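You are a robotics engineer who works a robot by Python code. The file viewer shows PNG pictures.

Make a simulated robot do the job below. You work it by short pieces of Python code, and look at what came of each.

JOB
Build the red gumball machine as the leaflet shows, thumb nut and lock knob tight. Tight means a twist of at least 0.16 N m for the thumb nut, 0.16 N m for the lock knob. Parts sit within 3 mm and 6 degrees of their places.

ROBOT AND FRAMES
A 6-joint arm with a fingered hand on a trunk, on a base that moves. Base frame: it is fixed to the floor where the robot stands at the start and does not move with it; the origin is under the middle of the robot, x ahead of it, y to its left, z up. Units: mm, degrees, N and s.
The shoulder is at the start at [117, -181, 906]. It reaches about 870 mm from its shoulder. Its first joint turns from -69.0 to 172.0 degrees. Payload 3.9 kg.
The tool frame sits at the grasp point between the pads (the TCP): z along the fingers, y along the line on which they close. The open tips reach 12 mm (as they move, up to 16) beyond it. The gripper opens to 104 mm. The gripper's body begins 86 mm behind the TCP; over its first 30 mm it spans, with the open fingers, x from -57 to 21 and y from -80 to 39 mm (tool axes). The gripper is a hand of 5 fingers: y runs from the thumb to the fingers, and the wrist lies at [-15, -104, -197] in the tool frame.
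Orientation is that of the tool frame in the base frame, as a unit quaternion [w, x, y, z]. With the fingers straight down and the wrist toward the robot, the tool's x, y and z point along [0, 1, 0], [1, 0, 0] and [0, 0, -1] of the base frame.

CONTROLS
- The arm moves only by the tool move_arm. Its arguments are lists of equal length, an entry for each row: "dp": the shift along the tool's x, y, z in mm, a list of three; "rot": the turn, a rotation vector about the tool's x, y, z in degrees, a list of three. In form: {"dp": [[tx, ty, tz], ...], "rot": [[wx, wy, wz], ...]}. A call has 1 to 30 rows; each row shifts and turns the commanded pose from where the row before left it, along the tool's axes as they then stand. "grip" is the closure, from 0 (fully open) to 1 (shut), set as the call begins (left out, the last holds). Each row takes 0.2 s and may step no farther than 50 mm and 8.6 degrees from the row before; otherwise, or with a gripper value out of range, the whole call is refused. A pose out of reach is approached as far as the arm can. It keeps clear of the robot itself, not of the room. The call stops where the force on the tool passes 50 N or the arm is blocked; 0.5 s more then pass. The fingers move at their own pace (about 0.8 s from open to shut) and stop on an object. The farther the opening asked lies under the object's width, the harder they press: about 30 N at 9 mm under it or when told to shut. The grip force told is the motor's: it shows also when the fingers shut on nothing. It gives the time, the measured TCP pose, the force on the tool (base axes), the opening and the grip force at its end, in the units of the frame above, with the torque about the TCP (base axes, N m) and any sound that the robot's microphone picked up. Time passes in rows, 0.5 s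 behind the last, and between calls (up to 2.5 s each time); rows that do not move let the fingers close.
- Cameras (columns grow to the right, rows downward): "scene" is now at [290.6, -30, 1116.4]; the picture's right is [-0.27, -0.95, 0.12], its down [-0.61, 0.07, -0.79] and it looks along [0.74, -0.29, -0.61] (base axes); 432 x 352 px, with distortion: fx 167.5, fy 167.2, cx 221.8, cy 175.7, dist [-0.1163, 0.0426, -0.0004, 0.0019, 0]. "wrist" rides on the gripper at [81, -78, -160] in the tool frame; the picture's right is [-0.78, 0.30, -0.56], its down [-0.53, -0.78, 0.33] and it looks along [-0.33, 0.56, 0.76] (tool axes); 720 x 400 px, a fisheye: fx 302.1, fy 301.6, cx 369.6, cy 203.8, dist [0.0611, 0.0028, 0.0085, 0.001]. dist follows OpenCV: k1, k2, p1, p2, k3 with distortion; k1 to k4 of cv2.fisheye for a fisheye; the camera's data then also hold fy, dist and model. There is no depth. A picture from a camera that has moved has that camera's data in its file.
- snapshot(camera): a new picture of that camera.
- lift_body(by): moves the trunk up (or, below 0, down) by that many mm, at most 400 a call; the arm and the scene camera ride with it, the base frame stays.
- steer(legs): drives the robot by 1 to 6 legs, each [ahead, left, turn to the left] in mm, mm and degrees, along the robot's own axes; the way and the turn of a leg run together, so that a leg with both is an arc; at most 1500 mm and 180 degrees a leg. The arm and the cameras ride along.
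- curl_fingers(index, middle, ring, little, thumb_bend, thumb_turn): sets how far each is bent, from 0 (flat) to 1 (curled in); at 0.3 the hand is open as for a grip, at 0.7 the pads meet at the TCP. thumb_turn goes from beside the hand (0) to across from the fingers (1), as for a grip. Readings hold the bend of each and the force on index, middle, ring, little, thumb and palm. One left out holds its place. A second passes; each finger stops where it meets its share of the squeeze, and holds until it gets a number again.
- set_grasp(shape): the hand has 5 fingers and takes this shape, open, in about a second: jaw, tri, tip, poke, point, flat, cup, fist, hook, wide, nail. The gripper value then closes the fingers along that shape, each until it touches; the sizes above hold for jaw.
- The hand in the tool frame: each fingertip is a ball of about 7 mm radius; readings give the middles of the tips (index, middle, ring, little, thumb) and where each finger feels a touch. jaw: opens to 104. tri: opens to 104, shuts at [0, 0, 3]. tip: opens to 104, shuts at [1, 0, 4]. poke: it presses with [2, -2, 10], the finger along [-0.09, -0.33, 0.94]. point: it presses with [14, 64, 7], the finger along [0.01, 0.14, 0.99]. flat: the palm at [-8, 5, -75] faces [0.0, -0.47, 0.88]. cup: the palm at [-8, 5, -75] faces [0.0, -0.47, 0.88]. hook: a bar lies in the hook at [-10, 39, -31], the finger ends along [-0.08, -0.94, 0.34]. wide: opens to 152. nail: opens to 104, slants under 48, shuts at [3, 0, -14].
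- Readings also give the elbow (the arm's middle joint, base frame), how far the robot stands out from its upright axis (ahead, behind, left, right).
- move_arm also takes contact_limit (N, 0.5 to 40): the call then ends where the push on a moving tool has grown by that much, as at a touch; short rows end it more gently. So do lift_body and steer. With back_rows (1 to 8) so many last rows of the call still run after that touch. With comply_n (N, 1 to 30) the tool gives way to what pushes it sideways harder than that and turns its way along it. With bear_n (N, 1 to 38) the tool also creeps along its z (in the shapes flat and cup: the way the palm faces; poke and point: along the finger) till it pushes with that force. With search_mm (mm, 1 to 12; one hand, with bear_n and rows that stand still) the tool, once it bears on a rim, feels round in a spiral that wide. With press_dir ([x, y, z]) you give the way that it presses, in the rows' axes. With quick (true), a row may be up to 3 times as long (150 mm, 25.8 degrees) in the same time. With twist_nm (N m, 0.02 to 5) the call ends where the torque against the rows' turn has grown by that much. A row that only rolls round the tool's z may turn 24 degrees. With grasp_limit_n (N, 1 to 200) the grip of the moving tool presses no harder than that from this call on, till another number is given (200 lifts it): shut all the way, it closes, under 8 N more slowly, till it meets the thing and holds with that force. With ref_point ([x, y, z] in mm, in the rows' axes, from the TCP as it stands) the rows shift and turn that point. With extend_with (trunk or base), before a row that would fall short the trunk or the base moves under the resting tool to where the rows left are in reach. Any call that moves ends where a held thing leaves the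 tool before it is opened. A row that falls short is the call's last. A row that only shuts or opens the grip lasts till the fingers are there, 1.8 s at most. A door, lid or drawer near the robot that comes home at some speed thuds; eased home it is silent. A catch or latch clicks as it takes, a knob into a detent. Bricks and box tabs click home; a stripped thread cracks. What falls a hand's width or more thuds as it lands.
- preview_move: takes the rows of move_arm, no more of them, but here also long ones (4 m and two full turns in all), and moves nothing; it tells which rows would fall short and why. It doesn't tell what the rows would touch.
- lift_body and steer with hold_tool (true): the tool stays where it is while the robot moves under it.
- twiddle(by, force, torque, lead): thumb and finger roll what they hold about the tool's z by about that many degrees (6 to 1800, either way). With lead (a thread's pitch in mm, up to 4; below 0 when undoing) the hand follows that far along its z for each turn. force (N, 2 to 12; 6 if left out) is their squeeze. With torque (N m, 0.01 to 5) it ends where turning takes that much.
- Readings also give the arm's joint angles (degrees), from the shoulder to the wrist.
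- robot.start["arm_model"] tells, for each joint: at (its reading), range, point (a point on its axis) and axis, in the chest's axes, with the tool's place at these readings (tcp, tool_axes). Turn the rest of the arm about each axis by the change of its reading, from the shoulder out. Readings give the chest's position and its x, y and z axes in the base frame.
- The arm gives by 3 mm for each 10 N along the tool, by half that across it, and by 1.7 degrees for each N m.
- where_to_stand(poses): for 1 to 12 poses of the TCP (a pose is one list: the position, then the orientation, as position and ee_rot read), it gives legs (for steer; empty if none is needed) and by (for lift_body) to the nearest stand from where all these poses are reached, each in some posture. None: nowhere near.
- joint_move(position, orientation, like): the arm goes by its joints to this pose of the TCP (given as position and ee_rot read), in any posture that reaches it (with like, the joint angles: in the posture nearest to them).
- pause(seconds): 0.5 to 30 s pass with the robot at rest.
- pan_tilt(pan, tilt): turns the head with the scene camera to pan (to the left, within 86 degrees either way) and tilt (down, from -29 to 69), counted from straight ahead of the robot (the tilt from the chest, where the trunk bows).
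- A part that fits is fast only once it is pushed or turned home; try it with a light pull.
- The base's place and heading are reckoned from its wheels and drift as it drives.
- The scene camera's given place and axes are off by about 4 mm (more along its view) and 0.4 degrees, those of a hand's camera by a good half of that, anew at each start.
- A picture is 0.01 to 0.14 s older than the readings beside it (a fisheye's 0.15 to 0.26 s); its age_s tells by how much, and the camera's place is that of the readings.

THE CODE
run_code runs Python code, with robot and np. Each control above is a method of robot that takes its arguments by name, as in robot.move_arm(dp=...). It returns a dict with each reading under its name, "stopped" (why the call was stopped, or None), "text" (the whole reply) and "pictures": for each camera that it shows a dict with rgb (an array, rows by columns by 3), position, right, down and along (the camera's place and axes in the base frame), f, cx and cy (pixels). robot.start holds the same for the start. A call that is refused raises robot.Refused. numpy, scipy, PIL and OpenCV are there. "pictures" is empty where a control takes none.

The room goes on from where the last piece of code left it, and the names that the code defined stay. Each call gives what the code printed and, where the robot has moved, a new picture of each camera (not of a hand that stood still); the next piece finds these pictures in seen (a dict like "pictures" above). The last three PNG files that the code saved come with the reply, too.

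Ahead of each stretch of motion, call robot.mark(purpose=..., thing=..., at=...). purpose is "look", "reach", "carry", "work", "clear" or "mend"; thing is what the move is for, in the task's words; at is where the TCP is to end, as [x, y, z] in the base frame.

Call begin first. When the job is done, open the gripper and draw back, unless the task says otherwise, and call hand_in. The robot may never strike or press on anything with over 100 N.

Request:
begin()

```text
The code runs in /workdir/runs/start0.
time_s: 0.0
position: [256.3, -359.1, 1041.9]
ee_rot: [0.0, 0.707, 0.707, 0.0]
force: [0.3, -0.2, 0.5]
moment: [0.0, -0.01, 0.0]
width: 103.7
finger_force: 0.0
shape: jaw
bend: [0.3, 0.3, 0.3, 0.3, 0.3, 0.97]
finger forces: [0.0, 0.0, 0.0, 0.1, 0.0, 0.0]
fingertips: [[5.8, 57.8, 2.7], [-10.5, 59.0, 4.8], [-27.8, 58.9, -0.1], [-43.4, 57.2, -19.1], [-0.4, -59.0, 1.6]]
joint angles: [90.7, 130.6, 0.0, 125.8, 138.2, -93.6, 26.3]
elbow: [-67.8, -433.3, 1023.6]
trunk travel left (down, up): [-50.0, 407.0]
robot x, y, heading: [0.8, -3.7, -0.0]
stands out: [333.0, 284.0, 284.0, 514.0]
chest position: [80.8, -1.0, 923.9]
chest axes: [[0.9095, 0.0007, -0.4158], [0.0, 1.0, 0.0017], [0.4158, -0.0015, 0.9095]]
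head pan, tilt: [-17.4, 14.0]
at 0 s; pictures: scene, wrist
```

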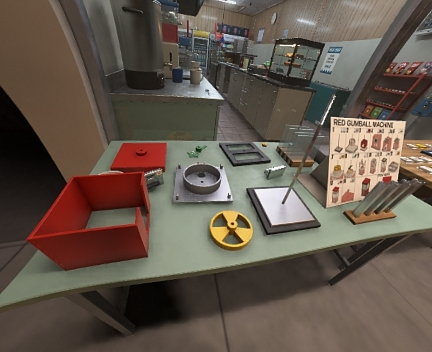

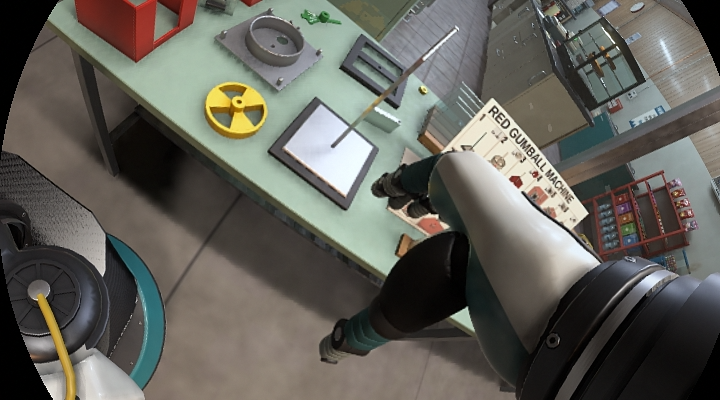

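```python
import cv2, json
from PIL import Image
s=robot.start
for k,v in s.items():
    if k not in('pictures','text'): print(k,v)
for k,p in s['pictures'].items():
    print(k,{a:b for a,b in p.items() if a!='rgb'})
def save(name,img,box=None,sc=3):
    if box is not None:
        x0,y0,x1,y1=box; img=img[y0:y1,x0:x1]
    im=cv2.resize(img,None,fx=sc,fy=sc,interpolation=cv2.INTER_CUBIC)
    Image.fromarray(im).save(name)
save('a.png',s['pictures']['scene']['rgb'],(0,80,432,300),4)
save('b.png',s['pictures']['scene']['rgb'],(310,105,432,235),9)
save('c.png',s['pictures']['wrist']['rgb'],(150,0,620,260),3)
```

```text
stopped None
time_s 0.0
position [256.3, -359.1, 1041.9]
ee_rot [0.0, 0.707, 0.707, 0.0]
force [0.3, -0.2, 0.5]
moment [0.0, -0.01, 0.0]
width 103.7
finger_force 0.0
shape jaw
bend [0.3, 0.3, 0.3, 0.3, 0.3, 0.97]
finger forces [0.0, 0.0, 0.0, 0.1, 0.0, 0.0]
fingertips [[5.8, 57.8, 2.7], [-10.5, 59.0, 4.8], [-27.8, 58.9, -0.1], [-43.4, 57.2, -19.1], [-0.4, -59.0, 1.6]]
joint angles [90.7, 130.6, 0.0, 125.8, 138.2, -93.6, 26.3]
elbow [-67.8, -433.3, 1023.6]
trunk travel left (down, up) [-50.0, 407.0]
robot x, y, heading [0.8, -3.7, -0.0]
stands out [333.0, 284.0, 284.0, 514.0]
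chest position [80.8, -1.0, 923.9]
chest axes [[0.9095, 0.0007, -0.4158], [0.0, 1.0, 0.0017], [0.4158, -0.0015, 0.9095]]
head pan, tilt [-17.4, 14.0]
arm_model {'at': [90.68, 130.59, 0.0, 125.82, 138.21, -93.62, 26.31], 'range': [[-66.0, 170.0], [-23.0, 147.0], [0.0, 0.0], [2.0, 144.0], [-164.0, 164.0], [-115.0, 115.0], [-172.0, 172.0]], 'point': [[40.0, -110.1, -1.3], [39.9, -179.8, -1.2], [-24.7, -255.1, -1.9], [-175.9, -430.9, 26.3], [-156.0, -406.1, 122.7], [-66.6, -369.5, 314.9], [-18.2, -369.8, 288.8]], 'axis': [[-0.0007, -1.0, 0.0015], [0.0126, -0.0015, -0.9999], [0.0, 0.0, 0.0], [-0.7589, 0.6511, -0.0105], [0.3708, 0.4455, 0.8149], [0.2092, -0.895, 0.394], [0.8796, -0.0039, -0.4757]], 'slides': [False, False, False, False, False, False, False], 'tcp': [110.5, -355.5, 179.0], 'tool_axes': [[0.0019, 1.0, -0.0046], [0.9093, 0.0002, 0.4162], [0.4162, -0.005, -0.9093]]}
scene {'position': array([ 290.6,  -30. , 1116.4]), 'right': array([-0.2715, -0.9546,  0.1225]), 'down': array([-0.6131,  0.0734, -0.7866]), 'along': array([ 0.7419, -0.2887, -0.6052]), 'f': 167.5, 'cx': 221.8, 'cy': 175.7, 'fy': 167.2, 'dist': array([-0.1163,  0.0426, -0.0004,  0.0019,  0.    ]), 'model': 'radial', 'age_s': 0.11}
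wrist {'position': array([ 179.2, -278. , 1199.4]), 'right': array([ 0.2964, -0.775 ,  0.5581]), 'down': array([-0.7766, -0.5357, -0.3314]), 'along': array([ 0.5559, -0.3352, -0.7607]), 'f': 302.1, 'cx': 369.6, 'cy': 203.8, 'fy': 301.6, 'dist': array([0.0611, 0.0028, 0.0085, 0.001 ]), 'model': 'fisheye', 'age_s': 0.223}
at 0 s; pictures: a.png, b.png, c.png
```

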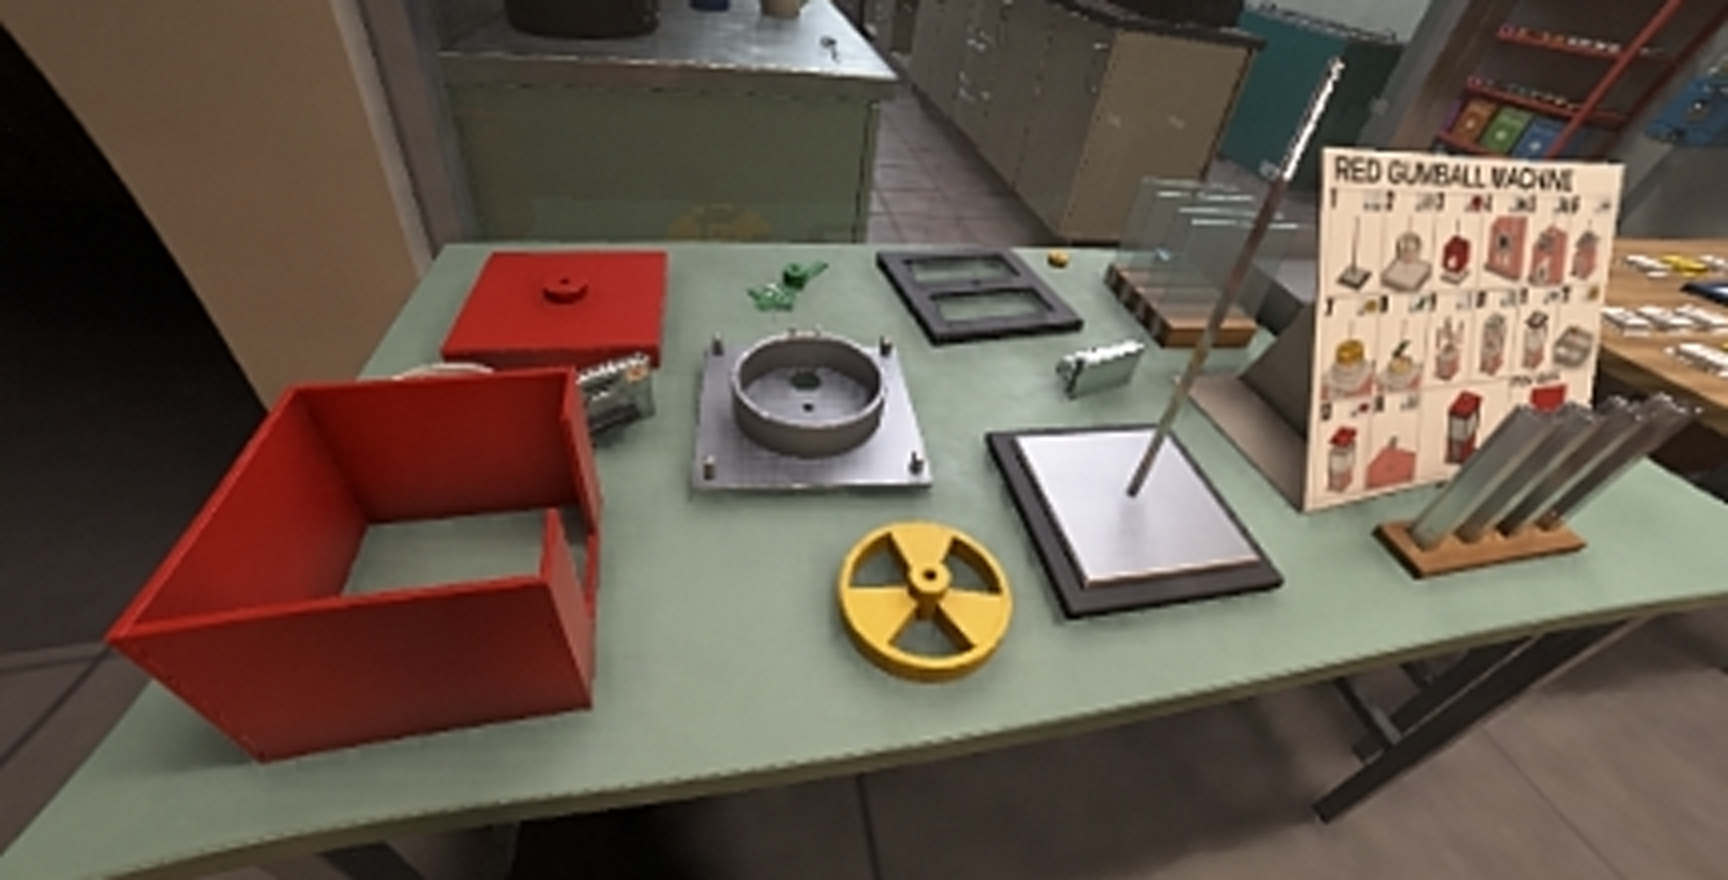

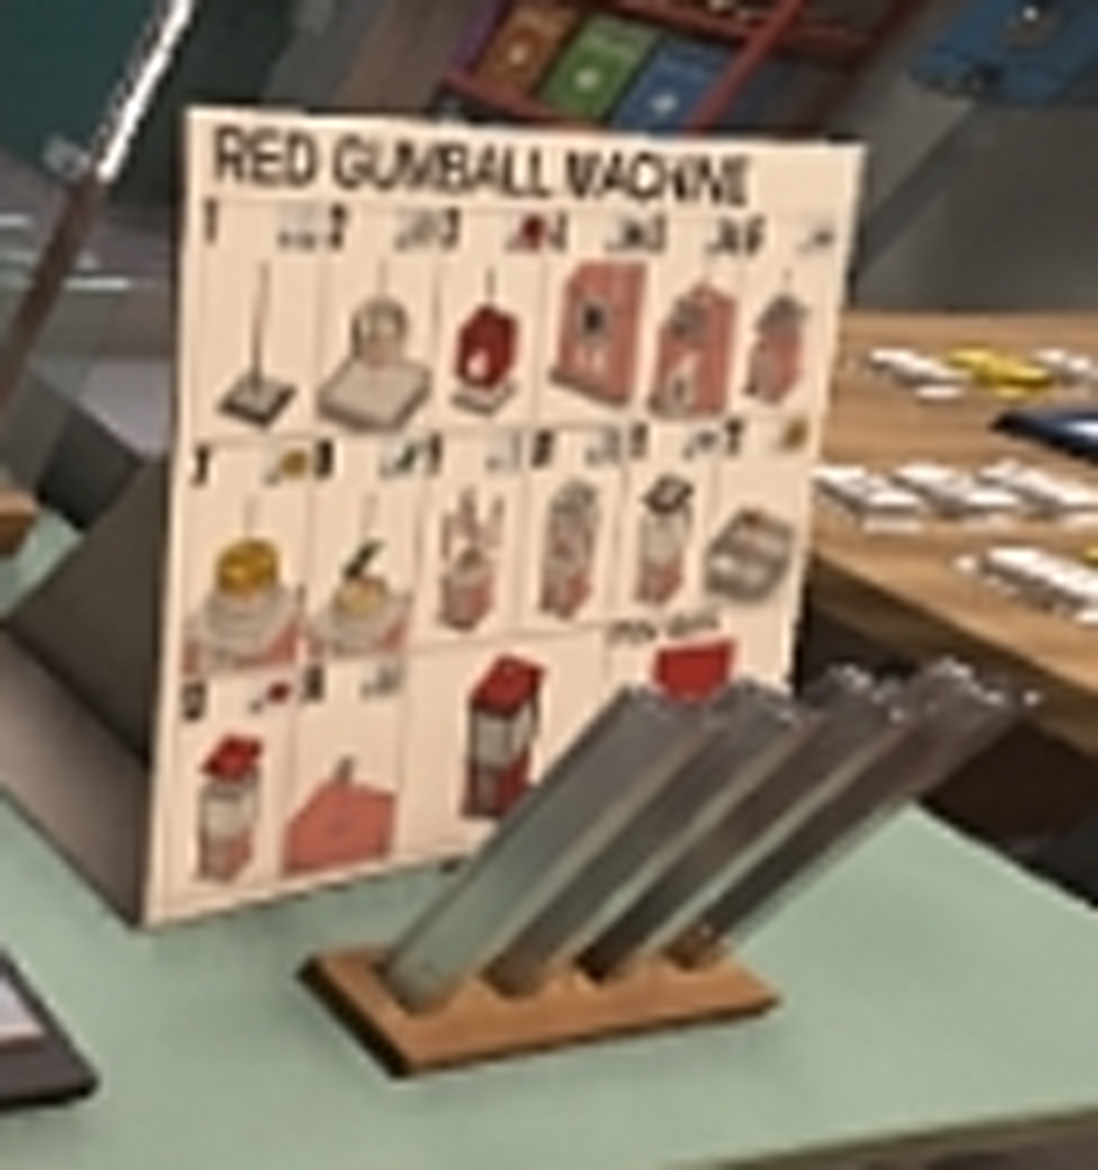

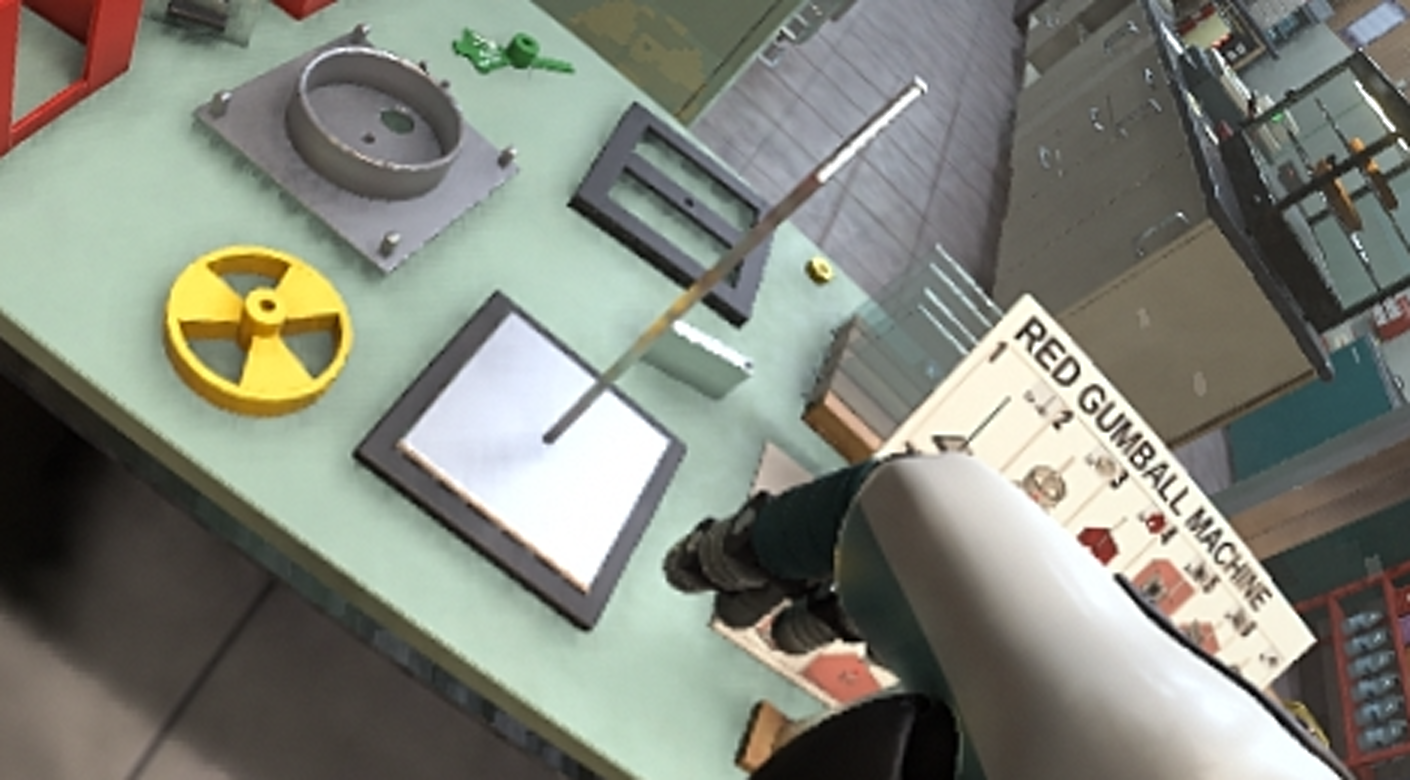

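```python
lib = r'''
import numpy as np, cv2
from PIL import Image
from scipy.spatial.transform import Rotation as Rot
np.set_printoptions(precision=2, suppress=True, linewidth=160)
def K_(p): return np.array([[p['f'],0,p['cx']],[0,p['fy'],p['cy']],[0,0,1.]])
def Rc(p):
    R=np.stack([p['right'],p['down'],p['along']],1).astype(float)
    u,_,vt=np.linalg.svd(R); return u@vt
def rays(p,uv):
    uv=np.asarray(uv,float).reshape(-1,2)
    if p['model']=='fisheye':
        x=(uv[:,0]-p['cx'])/p['f']; y=(uv[:,1]-p['cy'])/p['fy']
        td=np.hypot(x,y); k=p['dist']; t=td.copy()
        for _ in range(20):
            t2=t*t
            f=t*(1+k[0]*t2+k[1]*t2**2+k[2]*t2**3+k[3]*t2**4)-td
            t-=f/(1+3*k[0]*t2+5*k[1]*t2**2+7*k[2]*t2**3+9*k[3]*t2**4)
        s=np.sin(t)/np.maximum(td,1e-9)
        d=np.stack([x*s,y*s,np.cos(t)],1)
    else:
        n=cv2.undistortPointsIter(uv.reshape(-1,1,2),K_(p),np.asarray(p['dist'],float),None,None,(3,100,1e-9)).reshape(-1,2)
        d=np.c_[n,np.ones(len(n))]; d/=np.linalg.norm(d,axis=1)[:,None]
    return d@Rc(p).T
def proj(p,P):
    P=np.asarray(P,float).reshape(-1,3); c=(P-p['position'])@Rc(p); k=p['dist']
    if p['model']=='fisheye':
        r=np.hypot(c[:,0],c[:,1]); t=np.arctan2(r,c[:,2]); t2=t*t
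        td=t*(1+k[0]*t2+k[1]*t2**2+k[2]*t2**3+k[3]*t2**4); s=td/np.maximum(r,1e-9)
        x=c[:,0]*s; y=c[:,1]*s
    else:
        z=np.maximum(c[:,2],1e-3); a=c[:,0]/z; b=c[:,1]/z; r2=a*a+b*b
        g=1+k[0]*r2+k[1]*r2**2+k[4]*r2**3
        x=a*g+2*k[2]*a*b+k[3]*(r2+2*a*a); y=b*g+k[2]*(r2+2*b*b)+2*k[3]*a*b
    return np.stack([x*p['f']+p['cx'],y*p['fy']+p['cy']],1)
def onz(p,uv,z):
    d=rays(p,uv); o=np.asarray(p['position'],float)
    return (o+d*((z-o[2])/d[:,2])[:,None]).squeeze()
def onplane(p,uv,P0,n):
    d=rays(p,uv); o=np.asarray(p['position'],float); n=np.asarray(n,float)
    return (o+d*(((np.asarray(P0)-o)@n)/(d@n))[:,None]).squeeze()
def tri(*obs):
    A=np.zeros((3,3)); b=np.zeros(3); L=[]
    for p,uv in obs:
        d=rays(p,uv)[0]; M=np.eye(3)-np.outer(d,d); A+=M; b+=M@p['position']; L.append((M,p['position']))
    X=np.linalg.solve(A,b)
    return X,[round(float(np.linalg.norm(M@(X-o))),1) for M,o in L]
def save(name,img,box=None,sc=3):
    if isinstance(img,dict): img=img['rgb']
    if box is not None:
        x0,y0,x1,y1=box; img=img[y0:y1,x0:x1]
    im=cv2.resize(img,None,fx=sc,fy=sc,interpolation=cv2.INTER_CUBIC)
    Image.fromarray(im).save(name)
def un(uv,box,sc):
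    uv=np.asarray(uv,float); return (uv+0.5)/sc-0.5+np.array(box[:2])
def q2R(q): return Rot.from_quat([q[1],q[2],q[3],q[0]]).as_matrix()
def R2q(R):
    x,y,z,w=Rot.from_matrix(R).as_quat(); return [float(w),float(x),float(y),float(z)]
def unit(v):
    v=np.asarray(v,float); return v/np.linalg.norm(v)
def rect(p,O,ex,ey,w,h,res,gain=1.0):
    """picture on the plane O+ex*u+ey*v (u right, v down), res px per mm"""
    u,v=np.meshgrid(np.arange(int(w*res))/res,np.arange(int(h*res))/res)
    P=np.asarray(O,float)+u[...,None]*np.asarray(ex,float)+v[...,None]*np.asarray(ey,float)
    uv=proj(p,P.reshape(-1,3)).reshape(u.shape+(2,)).astype(np.float32)
    im=cv2.remap(p['rgb'],uv[...,0],uv[...,1],cv2.INTER_CUBIC)
    return np.clip(im*gain,0,255).astype(np.uint8)
def top(p,z,x0,x1,y0,y1,res,grid=20,gain=1.0):
    """view from above: x up, y left"""
    im=rect(p,[x1,y1,z],[0,-1,0],[-1,0,0],y1-y0,x1-x0,res,gain).copy()
    if grid:
        ov=im.copy()
        for x in np.arange(np.ceil(x0/grid)*grid,x1,grid):
            r=int(round((x1-x)*res)); cv2.line(ov,(0,r),(im.shape[1],r),(0,255,255),1)
        for y in np.arange(np.ceil(y0/grid)*grid,y1,grid):
            c=int(round((y1-y)*res)); cv2.line(ov,(c,0),(c,im.shape[0]),(0,255,255),1)
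        im=cv2.addWeighted(im,0.78,ov,0.22,0)
        for x in np.arange(np.ceil(x0/grid)*grid,x1,grid):
            r=int(round((x1-x)*res)); cv2.putText(im,str(int(x)),(2,r-2),0,0.4,(255,255,0),1)
        for y in np.arange(np.ceil(y0/grid)*grid,y1,grid):
            c=int(round((y1-y)*res)); cv2.putText(im,str(int(y)),(c+2,12),0,0.4,(255,255,0),1)
    return im
def png(name,*ims):
    h=max(i.shape[0] for i in ims)
    Image.fromarray(np.hstack([np.pad(i,((0,h-i.shape[0]),(0,4),(0,0))) for i in ims])).save(name)
'''
open('lib.py','w').write(lib); exec(lib)
S0=robot.start['pictures']['scene']; W0=robot.start['pictures']['wrist']
sb=((0,80),4); wb=((150,0),3)
pairs={'rodbase':((1132,494),(547,440)),'rodtop':((1338,62),(922,82)),'baseNL':((1066,612),(355,455)),'baseNR':((1282,578),(588,625)),'baseFL':((987,433),(498,291)),
'wheelhub':((930,576),(264,303)),'deckNL':((692,487),(193,113)),'deckNR':((932,484),(388,269)),'nut':((1058,258),(820,268)),'leafTL':((1323,148),(1026,293)),'leafTR':((1623,163),(1318,642)),'leafBL':((1305,511),(712,622)),
'frameNL':((934,338),(570,203)),'frameFL':((877,254),(635,102)),'green':((793,269),(524,42))}
for k,(a,b) in pairs.items():
    print(k,*tri((S0,un(a,*sb)),(W0,un(b,*wb))))
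```

```text
rodbase [ 568.55 -355.8   756.31] [2.4, 2.4]
rodtop [ 570.23 -356.17 1079.5 ] [0.2, 0.2]
baseNL [ 490.22 -261.53  736.95] [4.3, 4.3]
baseNR [ 474.22 -436.1   747.44] [3.3, 3.3]
baseFL [ 666.1  -273.01  744.8 ] [2.4, 2.4]
wheelhub [ 517.77 -166.39  769.45] [2.5, 2.5]
deckNL [638.02 -26.3  745.44] [4.1, 4.1]
deckNR [ 615.87 -204.84  747.5 ] [0.9, 0.9]
nut [ 981.32 -508.33  744.21] [1.2, 1.2]
leafTL [ 688.16 -520.77  999.38] [1.2, 1.2]
leafTR [ 702.75 -959.4   999.1 ] [1.3, 1.3]
leafBL [ 533.74 -519.62  741.66] [1.1, 1.1]
frameNL [ 810.8  -275.05  741.61] [5.3, 5.3]
frameFL [ 994.14 -262.72  746.66] [1.4, 1.4]
green [ 939.51 -150.49  757.78] [2.6, 2.6]
at 0 s; pictures: none, as the robot has not moved
```

```python
png('a.png',top(S0,740,380,1100,-1000,400,1.2,50))
png('b.png',top(W0,740,380,1100,-1000,400,1.2,50))
```

```text
at 0 s; pictures: a.png, b.png
```

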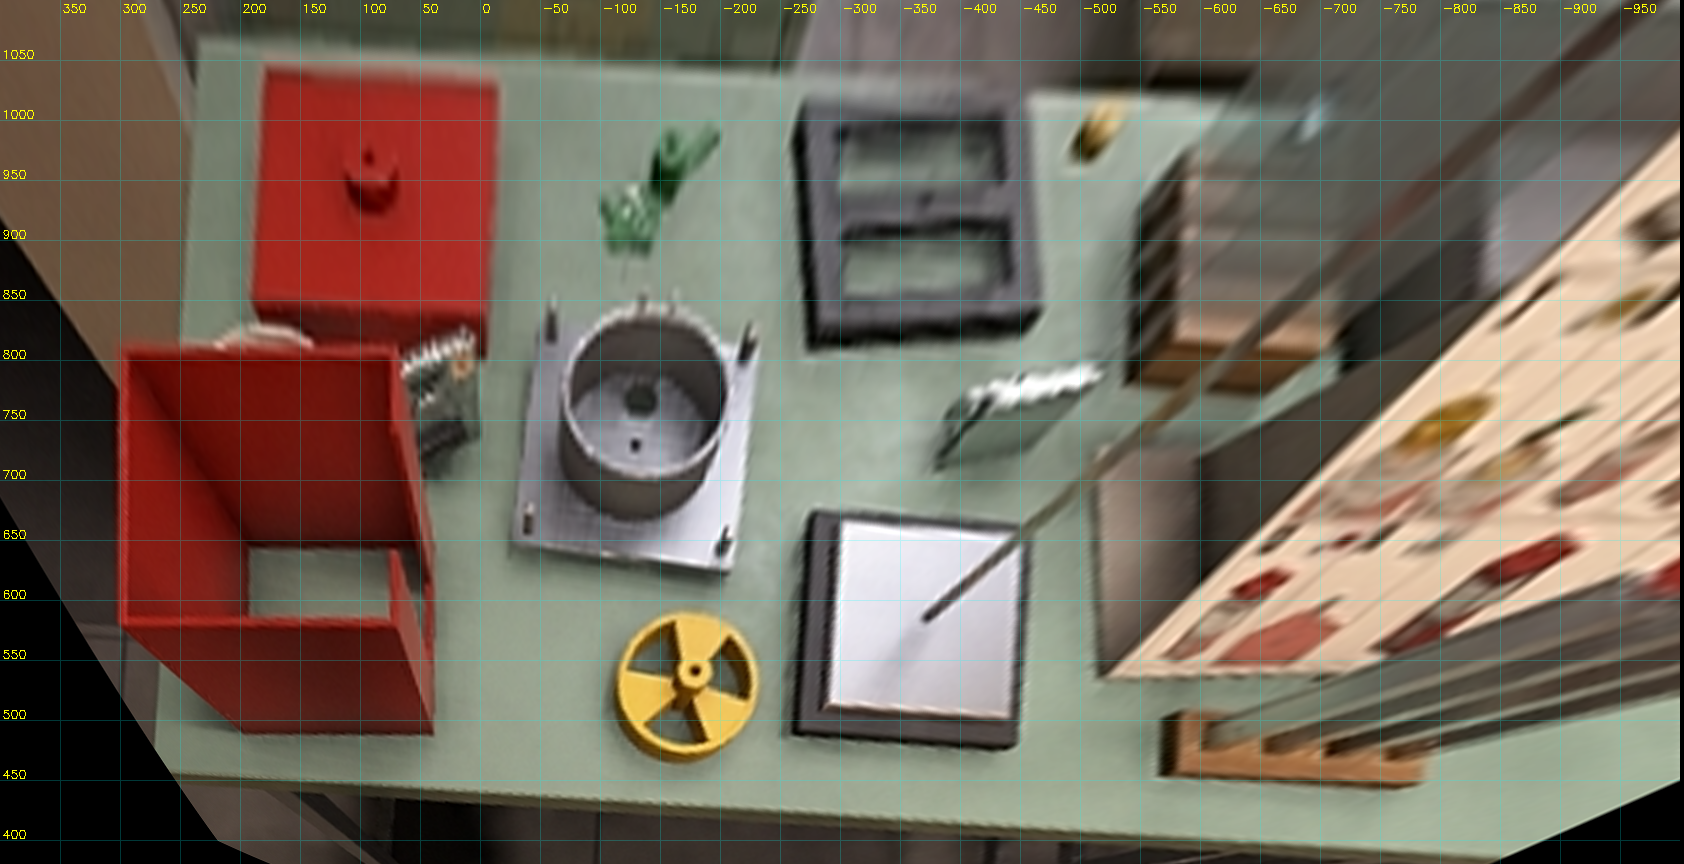

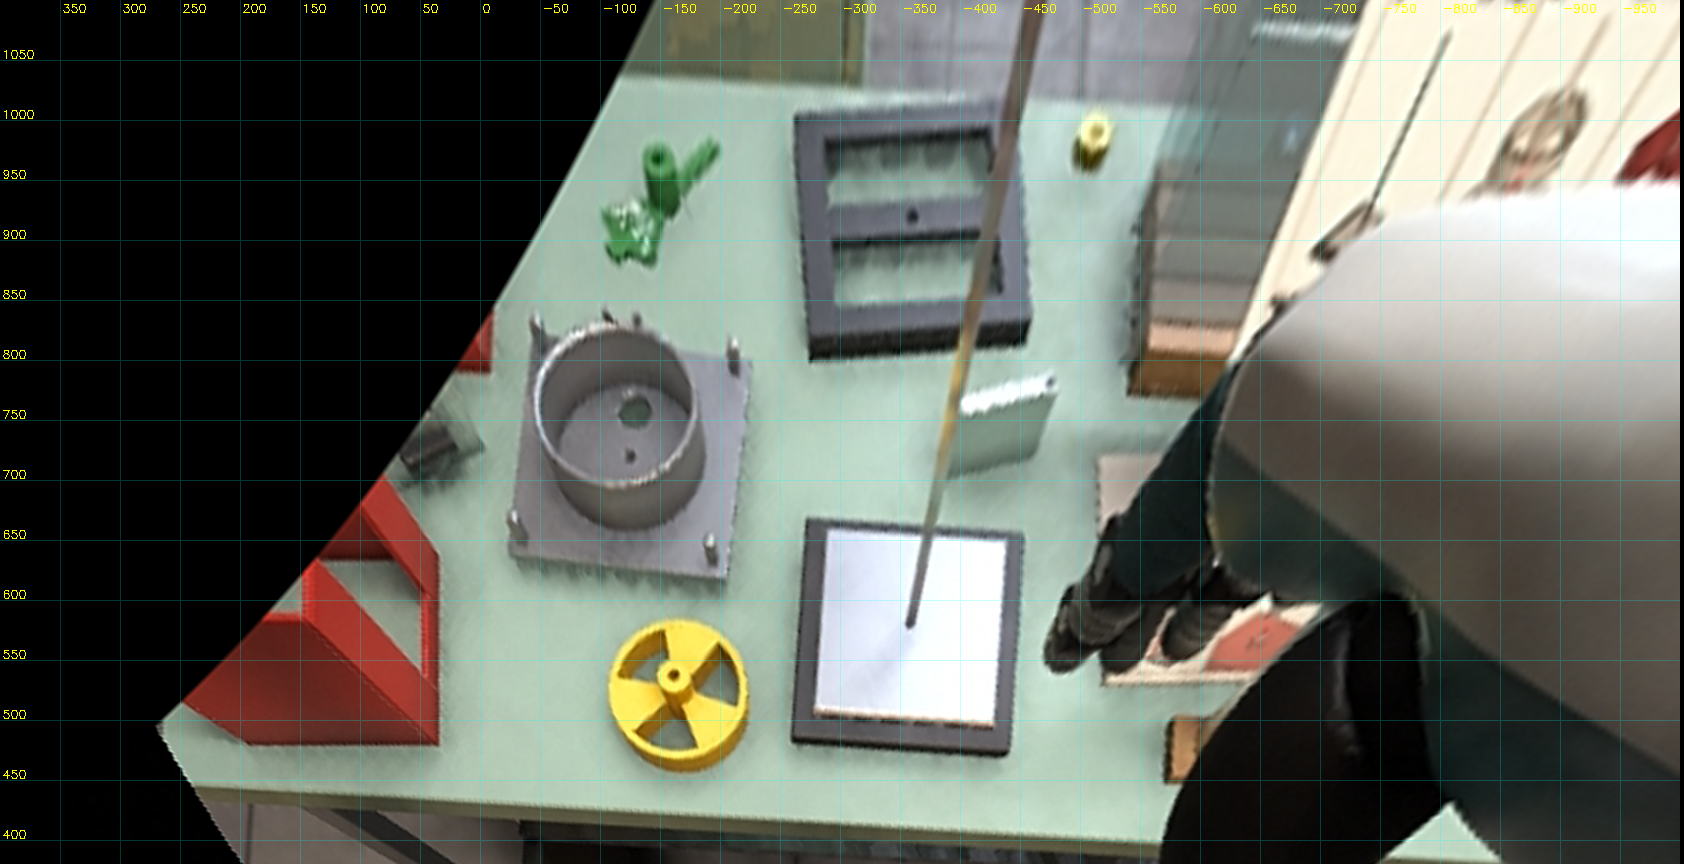

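```python
lib2 = r'''
from scipy.optimize import least_squares
AM=robot.start['arm_model']; J=[0,1,3,4,5,6]
_at=np.array(AM['at']); _pt=np.array(AM['point']); _ax=np.array(AM['axis']); _rg=np.array(AM['range'])
def orth(R):
    u,_,vt=np.linalg.svd(R); return u@vt
_T0=orth(np.array(AM['tool_axes']).T); _p0=np.array(AM['tcp'])
def chest(r): return np.array(r['chest position']),orth(np.array(r['chest axes']).T)
def fk(q,ch,pts=False):
    R=np.eye(3); t=np.zeros(3); out=[]
    for j in J:
        out.append(R@_pt[j]+t)
        Rj=Rot.from_rotvec(unit(_ax[j])*np.radians(q[j]-_at[j])).as_matrix()
        t=t+R@(_pt[j]-Rj@_pt[j]); R=R@Rj
    p=ch[0]+ch[1]@(R@_p0+t); Rt=ch[1]@R@_T0
    if pts: return p,Rt,np.array([ch[0]+ch[1]@o for o in out])
    return p,Rt
def ik(p,R,ch,q0):
    def f(x):
        q=np.zeros(7); q[J]=x; a,b=fk(q,ch)
        return np.r_[a-p,200*Rot.from_matrix(b@R.T).as_rotvec()]
    x0=np.clip(np.array(q0,float)[J],_rg[J,0]+.01,_rg[J,1]-.01)
    s=least_squares(f,x0,bounds=(_rg[J,0],_rg[J,1]),max_nfev=60)
    q=np.zeros(7); q[J]=s.x
    return q,float(np.linalg.norm(s.fun))
def Rz(a): return Rot.from_euler('z',a,degrees=True).as_matrix()
def Ry(a): return Rot.from_euler('y',a,degrees=True).as_matrix()
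def Rx(a): return Rot.from_euler('x',a,degrees=True).as_matrix()
RD=np.array([[0,1,0],[1,0,0],[0,0,-1.]])
def down(yaw): return Rz(yaw)@RD
CAMP=np.array([81,-78,-160.])
_Rs=q2R(robot.start['ee_rot']); _W=robot.start['pictures']['wrist']
CAMR=_Rs.T@Rc(_W); CAMP=_Rs.T@(_W['position']-np.array(robot.start['position']))
def wcam(p,R):
    c=dict(_W); c.pop('rgb'); M=R@CAMR
    c.update(position=p+R@CAMP,right=M[:,0],down=M[:,1],along=M[:,2]); return c
class St: pass
ST=St(); ST.r=robot.start; ST.p=np.array(robot.start['position'],float); ST.R=q2R(robot.start['ee_rot'])
def meas(r=None):
    r=r or ST.r; return np.array(r['position'],float),q2R(r['ee_rot'])
def sync():
    ST.p,ST.R=meas()
def show(r,full=False):
    ST.r=r; p,R=meas(r)
    print('t',r['time_s'],'stop',r['stopped'],'| p',p,'err',p-ST.p,'rerr',np.degrees(Rot.from_matrix(R@ST.R.T).as_rotvec()),'| F',r['force'],'M',r['moment'],'| w',r['width'],'gf',r['finger_force'],r['finger forces'],'| q',r['joint angles'])
    known=('time_s','position','ee_rot','force','moment','width','finger_force','shape','bend','finger forces','fingertips','joint angles','elbow','trunk travel','robot x','stands out','chest ','head pan')
    for l in r['text'].split('\n'):
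        if full or not l.startswith(known): print('   >',l)
    return r
def path(wps,p0,R0,step=40,astep=7.5,blend=40,ease=True):
    """poses along way points (p,R), corners rounded, eased at both ends"""
    P=[np.array(p0,float)]+[np.array(w[0],float) for w in wps]; Rs=[R0]+[w[1] for w in wps]
    dp=[P[0]]; dq=[Rot.from_matrix(R0).as_quat()]
    for i in range(len(P)-1):
        rv=Rot.from_matrix(Rs[i].T@Rs[i+1]).as_rotvec()
        L=max(np.linalg.norm(P[i+1]-P[i]),np.degrees(np.linalg.norm(rv))*step/astep); n=max(1,int(np.ceil(L/1.0)))
        t=np.arange(1,n+1)/n
        dp+=list(P[i]+t[:,None]*(P[i+1]-P[i])); dq+=list((Rot.from_matrix(Rs[i])*Rot.from_rotvec(t[:,None]*rv)).as_quat())
    dp=np.array(dp); dq=np.array(dq)
    for i in range(1,len(dq)):
        if dq[i]@dq[i-1]<0: dq[i]*=-1
    if blend and len(wps)>1:
        X=np.c_[dp,dq]; Y=X.copy(); N=len(X)
        for i in range(N):
            h=int(min(blend,i,N-1-i)); Y[i]=X[i-h:i+h+1].mean(0)
        dp=Y[:,:3]; dq=Y[:,3:]/np.linalg.norm(Y[:,3:],axis=1)[:,None]
    Q=Rot.from_quat(dq)
    ds=np.maximum(np.linalg.norm(np.diff(dp,axis=0),axis=1)/step,np.degrees((Q[:-1].inv()*Q[1:]).magnitude())/astep)+1e-9
    s=np.r_[0,np.cumsum(ds)]; T=s[-1]
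    if ease and T>1.2:
        n=int(np.ceil(T+1.0)); w=np.ones(n); w[0]=w[-1]=0.5
    else:
        n=max(1,int(np.ceil(T-1e-6))); w=np.ones(n)
    u=np.cumsum(w)/w.sum()*T
    out=[]
    for x in u:
        pp=np.array([np.interp(x,s,dp[:,k]) for k in range(3)]); qq=np.array([np.interp(x,s,dq[:,k]) for k in range(4)])
        out.append((pp,Rot.from_quat(qq).as_matrix()))
    return out
def torows(poses,p0,R0):
    dp=[];rot=[]
    for p,R in poses:
        dp.append([float(v) for v in R0.T@(p-p0)]); rot.append([float(v) for v in np.degrees(Rot.from_matrix(R0.T@R).as_rotvec())]); p0,R0=p,R
    return dp,rot
def prev(*wps,**k):
    poses=path(wps,ST.p,ST.R,blend=0,ease=False,step=120,astep=25)
    dp,rot=torows(poses,ST.p,ST.R); r=robot.preview_move(dp=dp,rot=rot); print(r['text'][:700]); return r
def sim(*wps,ch=None,q0=None,p0=None,R0=None,v=False,**k):
    poses=path(wps,ST.p if p0 is None else p0,ST.R if R0 is None else R0,**k); q=np.array(ST.r['joint angles'] if q0 is None else q0,float); ch=ch or chest(ST.r); Qs=[];E=[]
    for p,R in poses:
        q,e=ik(p,R,ch,q); Qs.append(q); E.append(e)
        if v: print(p,q,round(e,1),fk(q,ch,True)[2][[2,4]].ravel())
    Qs=np.array(Qs); print('rows',len(poses),'maxerr',round(max(E),1),'qend',q,'qmin',Qs.min(0),'qmax',Qs.max(0),'maxstep',np.abs(np.diff(Qs,axis=0)).max() if len(Qs)>1 else 0)
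    return q
def go(*wps,step=40,astep=7.5,blend=40,ease=True,hold=0,**k):
    poses=path(wps,ST.p,ST.R,step,astep,blend,ease); poses+= [poses[-1]]*hold
    while poses:
        a,poses=poses[:30],poses[30:]
        dp,rot=torows(a,ST.p,ST.R)
        r=robot.move_arm(dp=dp,rot=rot,**k); ST.p,ST.R=a[-1]; show(r)
        if r['stopped'] or any(x in k for x in('bear_n','comply_n')):
            sync()
            if r['stopped']: break
    return r
def still(n=3,**k):
    r=robot.move_arm(dp=[[0,0,0]]*n,rot=[[0,0,0]]*n,**k); show(r)
    if r['stopped'] or any(x in k for x in('bear_n','comply_n')): sync()
    return r
def snap(c='wrist'):
    return robot.snapshot(camera=c)['pictures'][c]
def avg(c='wrist',n=4):
    ps=[snap(c) for _ in range(n)]; p=dict(ps[-1]); p['rgb']=np.mean([x['rgb'].astype(float) for x in ps],0).round().astype(np.uint8); return p
def mark(purpose,thing,at): robot.mark(purpose=purpose,thing=thing,at=[float(round(v,1)) for v in at])
'''
open('lib2.py','w').write(lib2); exec(lib2)
ch=chest(robot.start); print(fk(robot.start['joint angles'],ch,True))
TL=np.array([688.2,-520.8,999.4]);TR=np.array([702.8,-959.4,999.1]);BL=np.array([533.7,-519.6,741.7]);BR=BL+TR-TL
lx=unit(TR-TL); ly=unit(BL-TL); ln=np.cross(ly,lx); LC=(TL+BR)/2
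print(ln,LC)
png('a.png',rect(S0,TL-10*lx-10*ly,lx,ly,460,320,3))
print(tri((S0,un((1530,408),*sb)),(S0,un((1530,408),*sb))) if 0 else '')
for uv in[(1425,540),(1470,535),(1510,527),(1548,520)]: print(onz(S0,un(uv,*sb),755))
for uv,y in [((1535,408),-590),((1578,408),-640),((1622,402),-690),((1668,402),-740)]: print(onplane(S0,un(uv,*sb),[0,y,0],[0,1,0]))
```

```text
(array([ 255.72, -356.75, 1040.35]), array([[-0.,  1.,  0.],
       [ 1.,  0., -0.],
       [-0.,  0., -1.]]), array([[ 116.64, -111.07,  905.9 ],
       [ 116.59, -180.77,  905.92],
       [ -68.32, -432.03, 1020.19],
       [ -10.18, -407.39, 1099.66],
       [ 150.97, -371.08, 1237.46],
       [ 184.17, -371.31, 1193.63]]))
[-0.86 -0.03  0.51] [ 618.25 -739.5   870.4 ]

[ 476.51 -592.41  755.  ]
[ 471.53 -643.5   755.  ]
[ 470.26 -695.49  755.  ]
[ 468.73 -746.42  755.  ]
[ 482.22 -590.    893.22]
[ 479.79 -640.    889.62]
[ 479.07 -690.    890.56]
[ 474.78 -740.    888.77]
at 0 s; pictures: a.png
```

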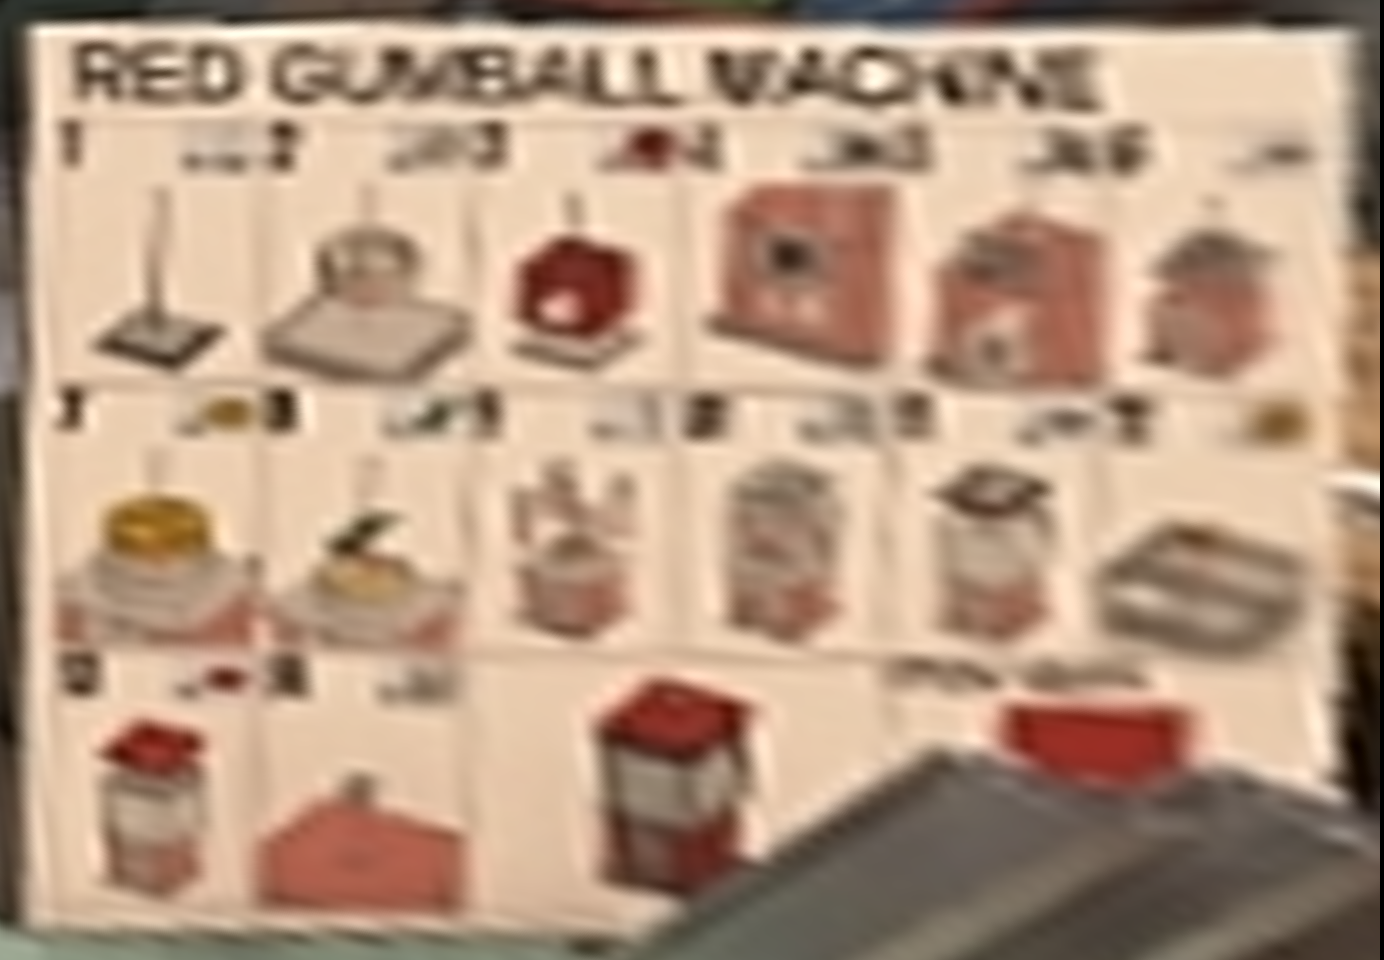

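```python
poly=np.array([(366,180),(400,156),(445,146),(482,148),(540,200),(600,254),(640,250),(720,285),(720,400),(505,400),(470,338),(400,338),(345,366),(316,366),(314,340),(366,300),(392,262),(425,238),(382,208)],np.int32)
HM=np.zeros((400,720),np.uint8); cv2.fillPoly(HM,[poly],1)
yy,xx=np.mgrid[:400,:720]; HM[np.hypot(xx-369.6,yy-203.8)>355]=1
DM=cv2.distanceTransform(np.pad(1-HM,1),cv2.DIST_L2,3)[1:-1,1:-1]-cv2.distanceTransform(HM,cv2.DIST_L2,3)
HP=np.array([[6,66,10],[-11,66,11],[-28,67,7],[-50,64,-12],[0,-67,9],[24,74,-50],[-58,74,-50],[24,-68,-60],[24,40,-110],[-58,40,-110],[-58,-80,-110],[21,-80,-110],[-15,-104,-197],[81,-78,-160],[105,-78,-160],[-60,-104,-197]],float)
def clear(p,R):
    P=HP@R.T+p; d=(P-TL)@ln
    dl=np.where(((P-TL)@ly<-40)|((P-TL)@lx>480),200,d)
    lo=np.array([455,-770,700]);hi=np.array([500,-570,895])
    dp_=np.linalg.norm(np.maximum(np.maximum(lo-P,P-hi),0),axis=1)
    dr=np.hypot(P[:,0]-570,P[:,1]+356)
    return min(dl.min(),dp_.min(),dr.min(),P[:,2].min()-740)
def score(x,u0,u1,v=False):
    q=np.zeros(7); q[J]=x; p,R=fk(q,ch); c=wcam(p,R)
    U,V=np.meshgrid(np.linspace(u0,u1,4),np.linspace(30,298,4)); P=TL+U.reshape(-1,1)*lx+V.reshape(-1,1)*ly
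    a=proj(c,P); b=proj(c,P+lx)-a; d=proj(c,P+ly)-a
    sv=np.linalg.svd(np.stack([b,d],2),compute_uv=False)[:,1]
    ac=np.clip(a,[0,0],[719,399]); m=DM[ac[:,1].astype(int),ac[:,0].astype(int)]-np.linalg.norm(a-ac,axis=1)
    cl=clear(p,R)
    s=-0.5*(sv.min()+sv.mean())+0.01*np.maximum(6-m,0).sum()+0.03*max(0,45-cl)+0.002*np.linalg.norm(x-_at[J])+(5 if (c['position']-TL)@ln<50 else 0)
    if v: print('q',q,'p',p,'cam',c['position'],'res',sv.min(),sv.mean(),'m',m.min(),'cl',cl,'\n',R)
    return s
from scipy.optimize import differential_evolution
sol={}
bnds=[(max(_rg[j,0]+5,_at[j]-90),min(_rg[j,1]-5,_at[j]+90)) for j in J]
for nm,(u0,u1) in {'all':(5,435),'L':(5,225),'R':(215,435)}.items():
    r=differential_evolution(score,bnds,args=(u0,u1),maxiter=120,popsize=12,seed=1,tol=1e-4,polish=False); print(nm,r.fun); score(r.x,u0,u1,True); sol[nm]=r.x
```

```text
all -0.41954377504665674
q [ 61.49  94.11   0.    38.37  99.91 -75.55  31.57] p [ 399.78 -803.61  897.73] cam [ 309.83 -798.08 1068.62] res 0.5541111226507323 0.7167235300999546 m 6.684999942779541 cl 79.27398990900171 
 [[ 0.6   0.44  0.67]
 [ 0.13 -0.88  0.46]
 [ 0.79 -0.19 -0.59]]
L -0.6403494690310314
q [ 66.51  87.26   0.    73.66  97.83 -60.66 -52.94] p [ 556.07 -686.56  975.83] cam [ 385.48 -603.63 1012.56] res 0.7590637013655679 0.9979480025035676 m 6.1442999839782715 cl 45.13004665548585 
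 [[-0.18  0.77  0.61]
 [ 0.83  0.45 -0.32]
 [-0.52  0.45 -0.72]]
R -0.5724321210536945
q [ 45.97  88.03   0.    41.61 101.76 -36.8   11.95] p [ 471.48 -874.62  845.5 ] cam [ 375.88 -771.17  977.74] res 0.670368503965279 0.9751424683130965 m 8.468600273132324 cl 46.71777810554555 
 [[ 0.58  0.36  0.73]
 [ 0.51 -0.86  0.03]
 [ 0.64  0.35 -0.69]]
at 0 s; pictures: none, as the robot has not moved
```

```python
def sc2(p,R,u0,u1,v0=30,v1=298,v=False):
    c=wcam(p,R)
    U,V=np.meshgrid(np.linspace(u0,u1,3),np.linspace(v0,v1,4)); P=TL+U.reshape(-1,1)*lx+V.reshape(-1,1)*ly
    a=proj(c,P); b=proj(c,P+lx)-a; d=proj(c,P+ly)-a
    sv=np.linalg.svd(np.stack([b,d],2),compute_uv=False)[:,1]
    ac=np.clip(a,[0,0],[719,399]); m=DM[ac[:,1].astype(int),ac[:,0].astype(int)]-np.linalg.norm(a-ac,axis=1)
    cl=clear(p,R)
    if v: print('p',p,'cam',c['position'],'res',sv.min(),sv.mean(),'m',m.min(),'cl',cl,'\n',R)
    return -0.3*sv.min()-0.7*sv.mean()+0.01*np.maximum(4-m,0).sum()+0.03*max(0,35-cl)+(5 if (c['position']-TL)@ln<50 else 0)
def s3(x,*a,v=False):
    q=np.zeros(7); q[J]=x; p,R=fk(q,ch)
    return sc2(p,R,*a,v=v)+0.0005*np.linalg.norm(x-_at[J])
for nm,a in {'L':(5,220),'R':(215,435)}.items():
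  for seed in (1,2):
    r=differential_evolution(s3,bnds,args=a,maxiter=250,popsize=12,seed=seed,tol=1e-4,polish=False); print(nm,r.fun,r.x); s3(r.x,*a,v=True); sol[nm,seed]=r.x
```

```text
L -0.9305092280913374 [ 91.96  69.47  57.67  79.27 -78.84 -62.7 ]
p [ 578.22 -701.86  945.8 ] cam [ 403.96 -632.18  991.7 ] res 0.8455266754140702 1.0679384887209986 m 4.107900142669678 cl 35.11712772756828 
 [[-0.24  0.75  0.61]
 [ 0.86  0.46 -0.23]
 [-0.45  0.47 -0.76]]
L -0.913981526542738 [ 55.45  90.75  76.84  96.53 -53.69 -63.39]
p [ 567.48 -698.99  946.6 ] cam [ 397.32 -611.47  973.27] res 0.758203655013332 1.0727866280353568 m 4.107900142669678 cl 35.06395434343185 
 [[-0.25  0.78  0.57]
 [ 0.65  0.57 -0.5 ]
 [-0.72  0.24 -0.66]]
R -0.8292951770268009 [ 47.31  92.97  40.38 101.09 -73.84  60.97]
p [ 421.18 -804.46  837.19] cam [ 350.37 -838.91 1013.63] res 0.7520070407796079 0.9456122039460335 m 4.107900142669678 cl 35.06642904289379 
 [[ 0.67  0.12  0.74]
 [-0.34 -0.83  0.45]
 [ 0.66 -0.55 -0.51]]
R -0.8506229367819691 [ 70.71  77.82  36.12  80.34 -46.85  12.4 ]
p [ 491.8  -865.37  827.94] cam [ 392.01 -775.39  966.77] res 0.6882667251144445 1.0133788226798928 m 4.234300136566162 cl 34.996424698170244 
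 [[ 0.56  0.36  0.74]
 [ 0.45 -0.89  0.09]
 [ 0.7   0.28 -0.66]]
at 0 s; pictures: none, as the robot has not moved
```

```python
q=np.zeros(7); q[J]=sol['L']; pL,RL=fk(q,ch)
sim((pL,RL),v=True); prev((pL,RL))
mark('look','leaflet',pL)
r=go((pL,RL))
W1=avg('wrist',4)
png('a.png',rect(W1,TL-10*lx-10*ly,lx,ly,460,320,3.6))
```

```text
[ 268.79 -372.74 1039.15] [ 92.7  122.68   0.   125.48 132.16 -97.75  28.12] 0.0 [ -38.15 -459.3  1000.02  159.6  -385.43 1233.94]
[ 293.77 -400.03 1033.64] [ 102.3    99.85    0.    125.29  119.1  -115.     33.98] 2.7 [  67.6  -506.78  947.05  177.01 -406.84 1226.  ]
[ 318.75 -427.32 1028.14] [  98.65   96.72    0.    122.17  111.56 -115.     27.22] 14.7 [  87.56 -509.39  945.18  201.98 -425.16 1227.66]
[ 343.73 -454.61 1022.63] [  95.09   93.85    0.    118.13  104.44 -114.03   19.61] 24.4 [ 105.59 -510.91  941.43  227.15 -448.29 1226.79]
[ 368.71 -481.9  1017.12] [  91.18   92.17    0.    113.32   98.58 -110.95   11.27] 31.4 [ 116.93 -511.42  938.26  251.24 -475.35 1222.63]
[ 393.7  -509.19 1011.62] [  87.48   90.98    0.    107.98   94.11 -106.56    2.76] 35.9 [ 125.16 -511.61  935.04  273.17 -505.14 1214.84]
[ 418.68 -536.47 1006.11] [  83.88   90.28    0.    102.34   91.25 -100.94   -5.74] 37.6 [ 130.42 -511.65  932.4   292.41 -536.43 1203.31]
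[ 443.66 -563.76 1000.61] [ 80.26  90.02   0.    96.58  90.06 -94.24 -14.19] 36.8 [ 133.32 -511.66  930.62  308.84 -567.99 1188.05]
[ 468.64 -591.05  995.1 ] [ 76.45  90.11   0.    90.87  90.54 -86.65 -22.66] 33.4 [ 134.52 -511.66  929.78  322.65 -598.68 1169.11]
[ 493.62 -618.34  989.59] [ 72.24  90.5    0.    85.38  92.69 -78.28 -31.26] 27.3 [ 134.54 -511.65  929.94  334.25 -627.36 1146.66]
[ 518.6  -645.63  984.09] [ 67.43  91.2    0.    80.26  96.6  -69.22 -40.14] 18.4 [ 133.78 -511.59  931.27  344.14 -652.87 1121.02]
[ 543.58 -672.92  978.58] [ 61.77  92.23   0.    75.71 102.45 -59.57 -49.47] 6.4 [ 132.57 -511.41  934.23  352.89 -674.01 1092.9 ]
[ 556.07 -686.56  975.83] [ 66.51  87.26   0.    73.66  97.83 -60.66 -52.94] 0.0 [ 149.37 -511.28  914.12  357.67 -683.34 1079.09]
rows 13 maxerr 37.6 qend [ 66.51  87.26   0.    73.66  97.83 -60.66 -52.94] qmin [  61.77   87.26    0.     73.66   90.06 -115.    -52.94] qmax [102.3  122.68   0.   125.48 132.16 -59.57  33.98] maxstep 22.825308777181647
would fall short: row 1, 2, 3, 4 (row 1: joint 5 at its end (1 is at the shoulder); short by 61.0 mm and 7.0 degrees; another posture of the arm reaches the last pose; with extend_with the robot looks for a place from which the rows are in reach)
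fingertips at the last pose, as now bent (base frame): [[601.0, -655.0, 996.0], [606.0, -669.0, 1005.0], [607.0, -682.0, 1017.0], [596.0, -689.0, 1038.0], [512.0, -713.0, 947.0]]
t 1.9 stop None | p [ 288.5 -391.3 1031.8] err [-267.57  295.26   55.97] rerr [ 24.01  31.08 -18.58] | F [0.1, 0.3, 0.4] M [-0.01, 0.0, -0.01] | w 103.6 gf 0.1 [0.0, 0.0, 0.0, 0.0, 0.0, 0.1] | q [103.6, 100.1, 0.0, 127.2, 121.3, -115.4, 36.7]
   > out of reach, approached as far as the arm can: row 2 (row 2: joint 5 at its end (1 is at the shoulder); short by 10.0 mm and 1.0 degrees)
   > joints allow a turn about the tool's z of: [60.0, 0.0]
at 2 s; pictures: scene, wrist, a.png
```

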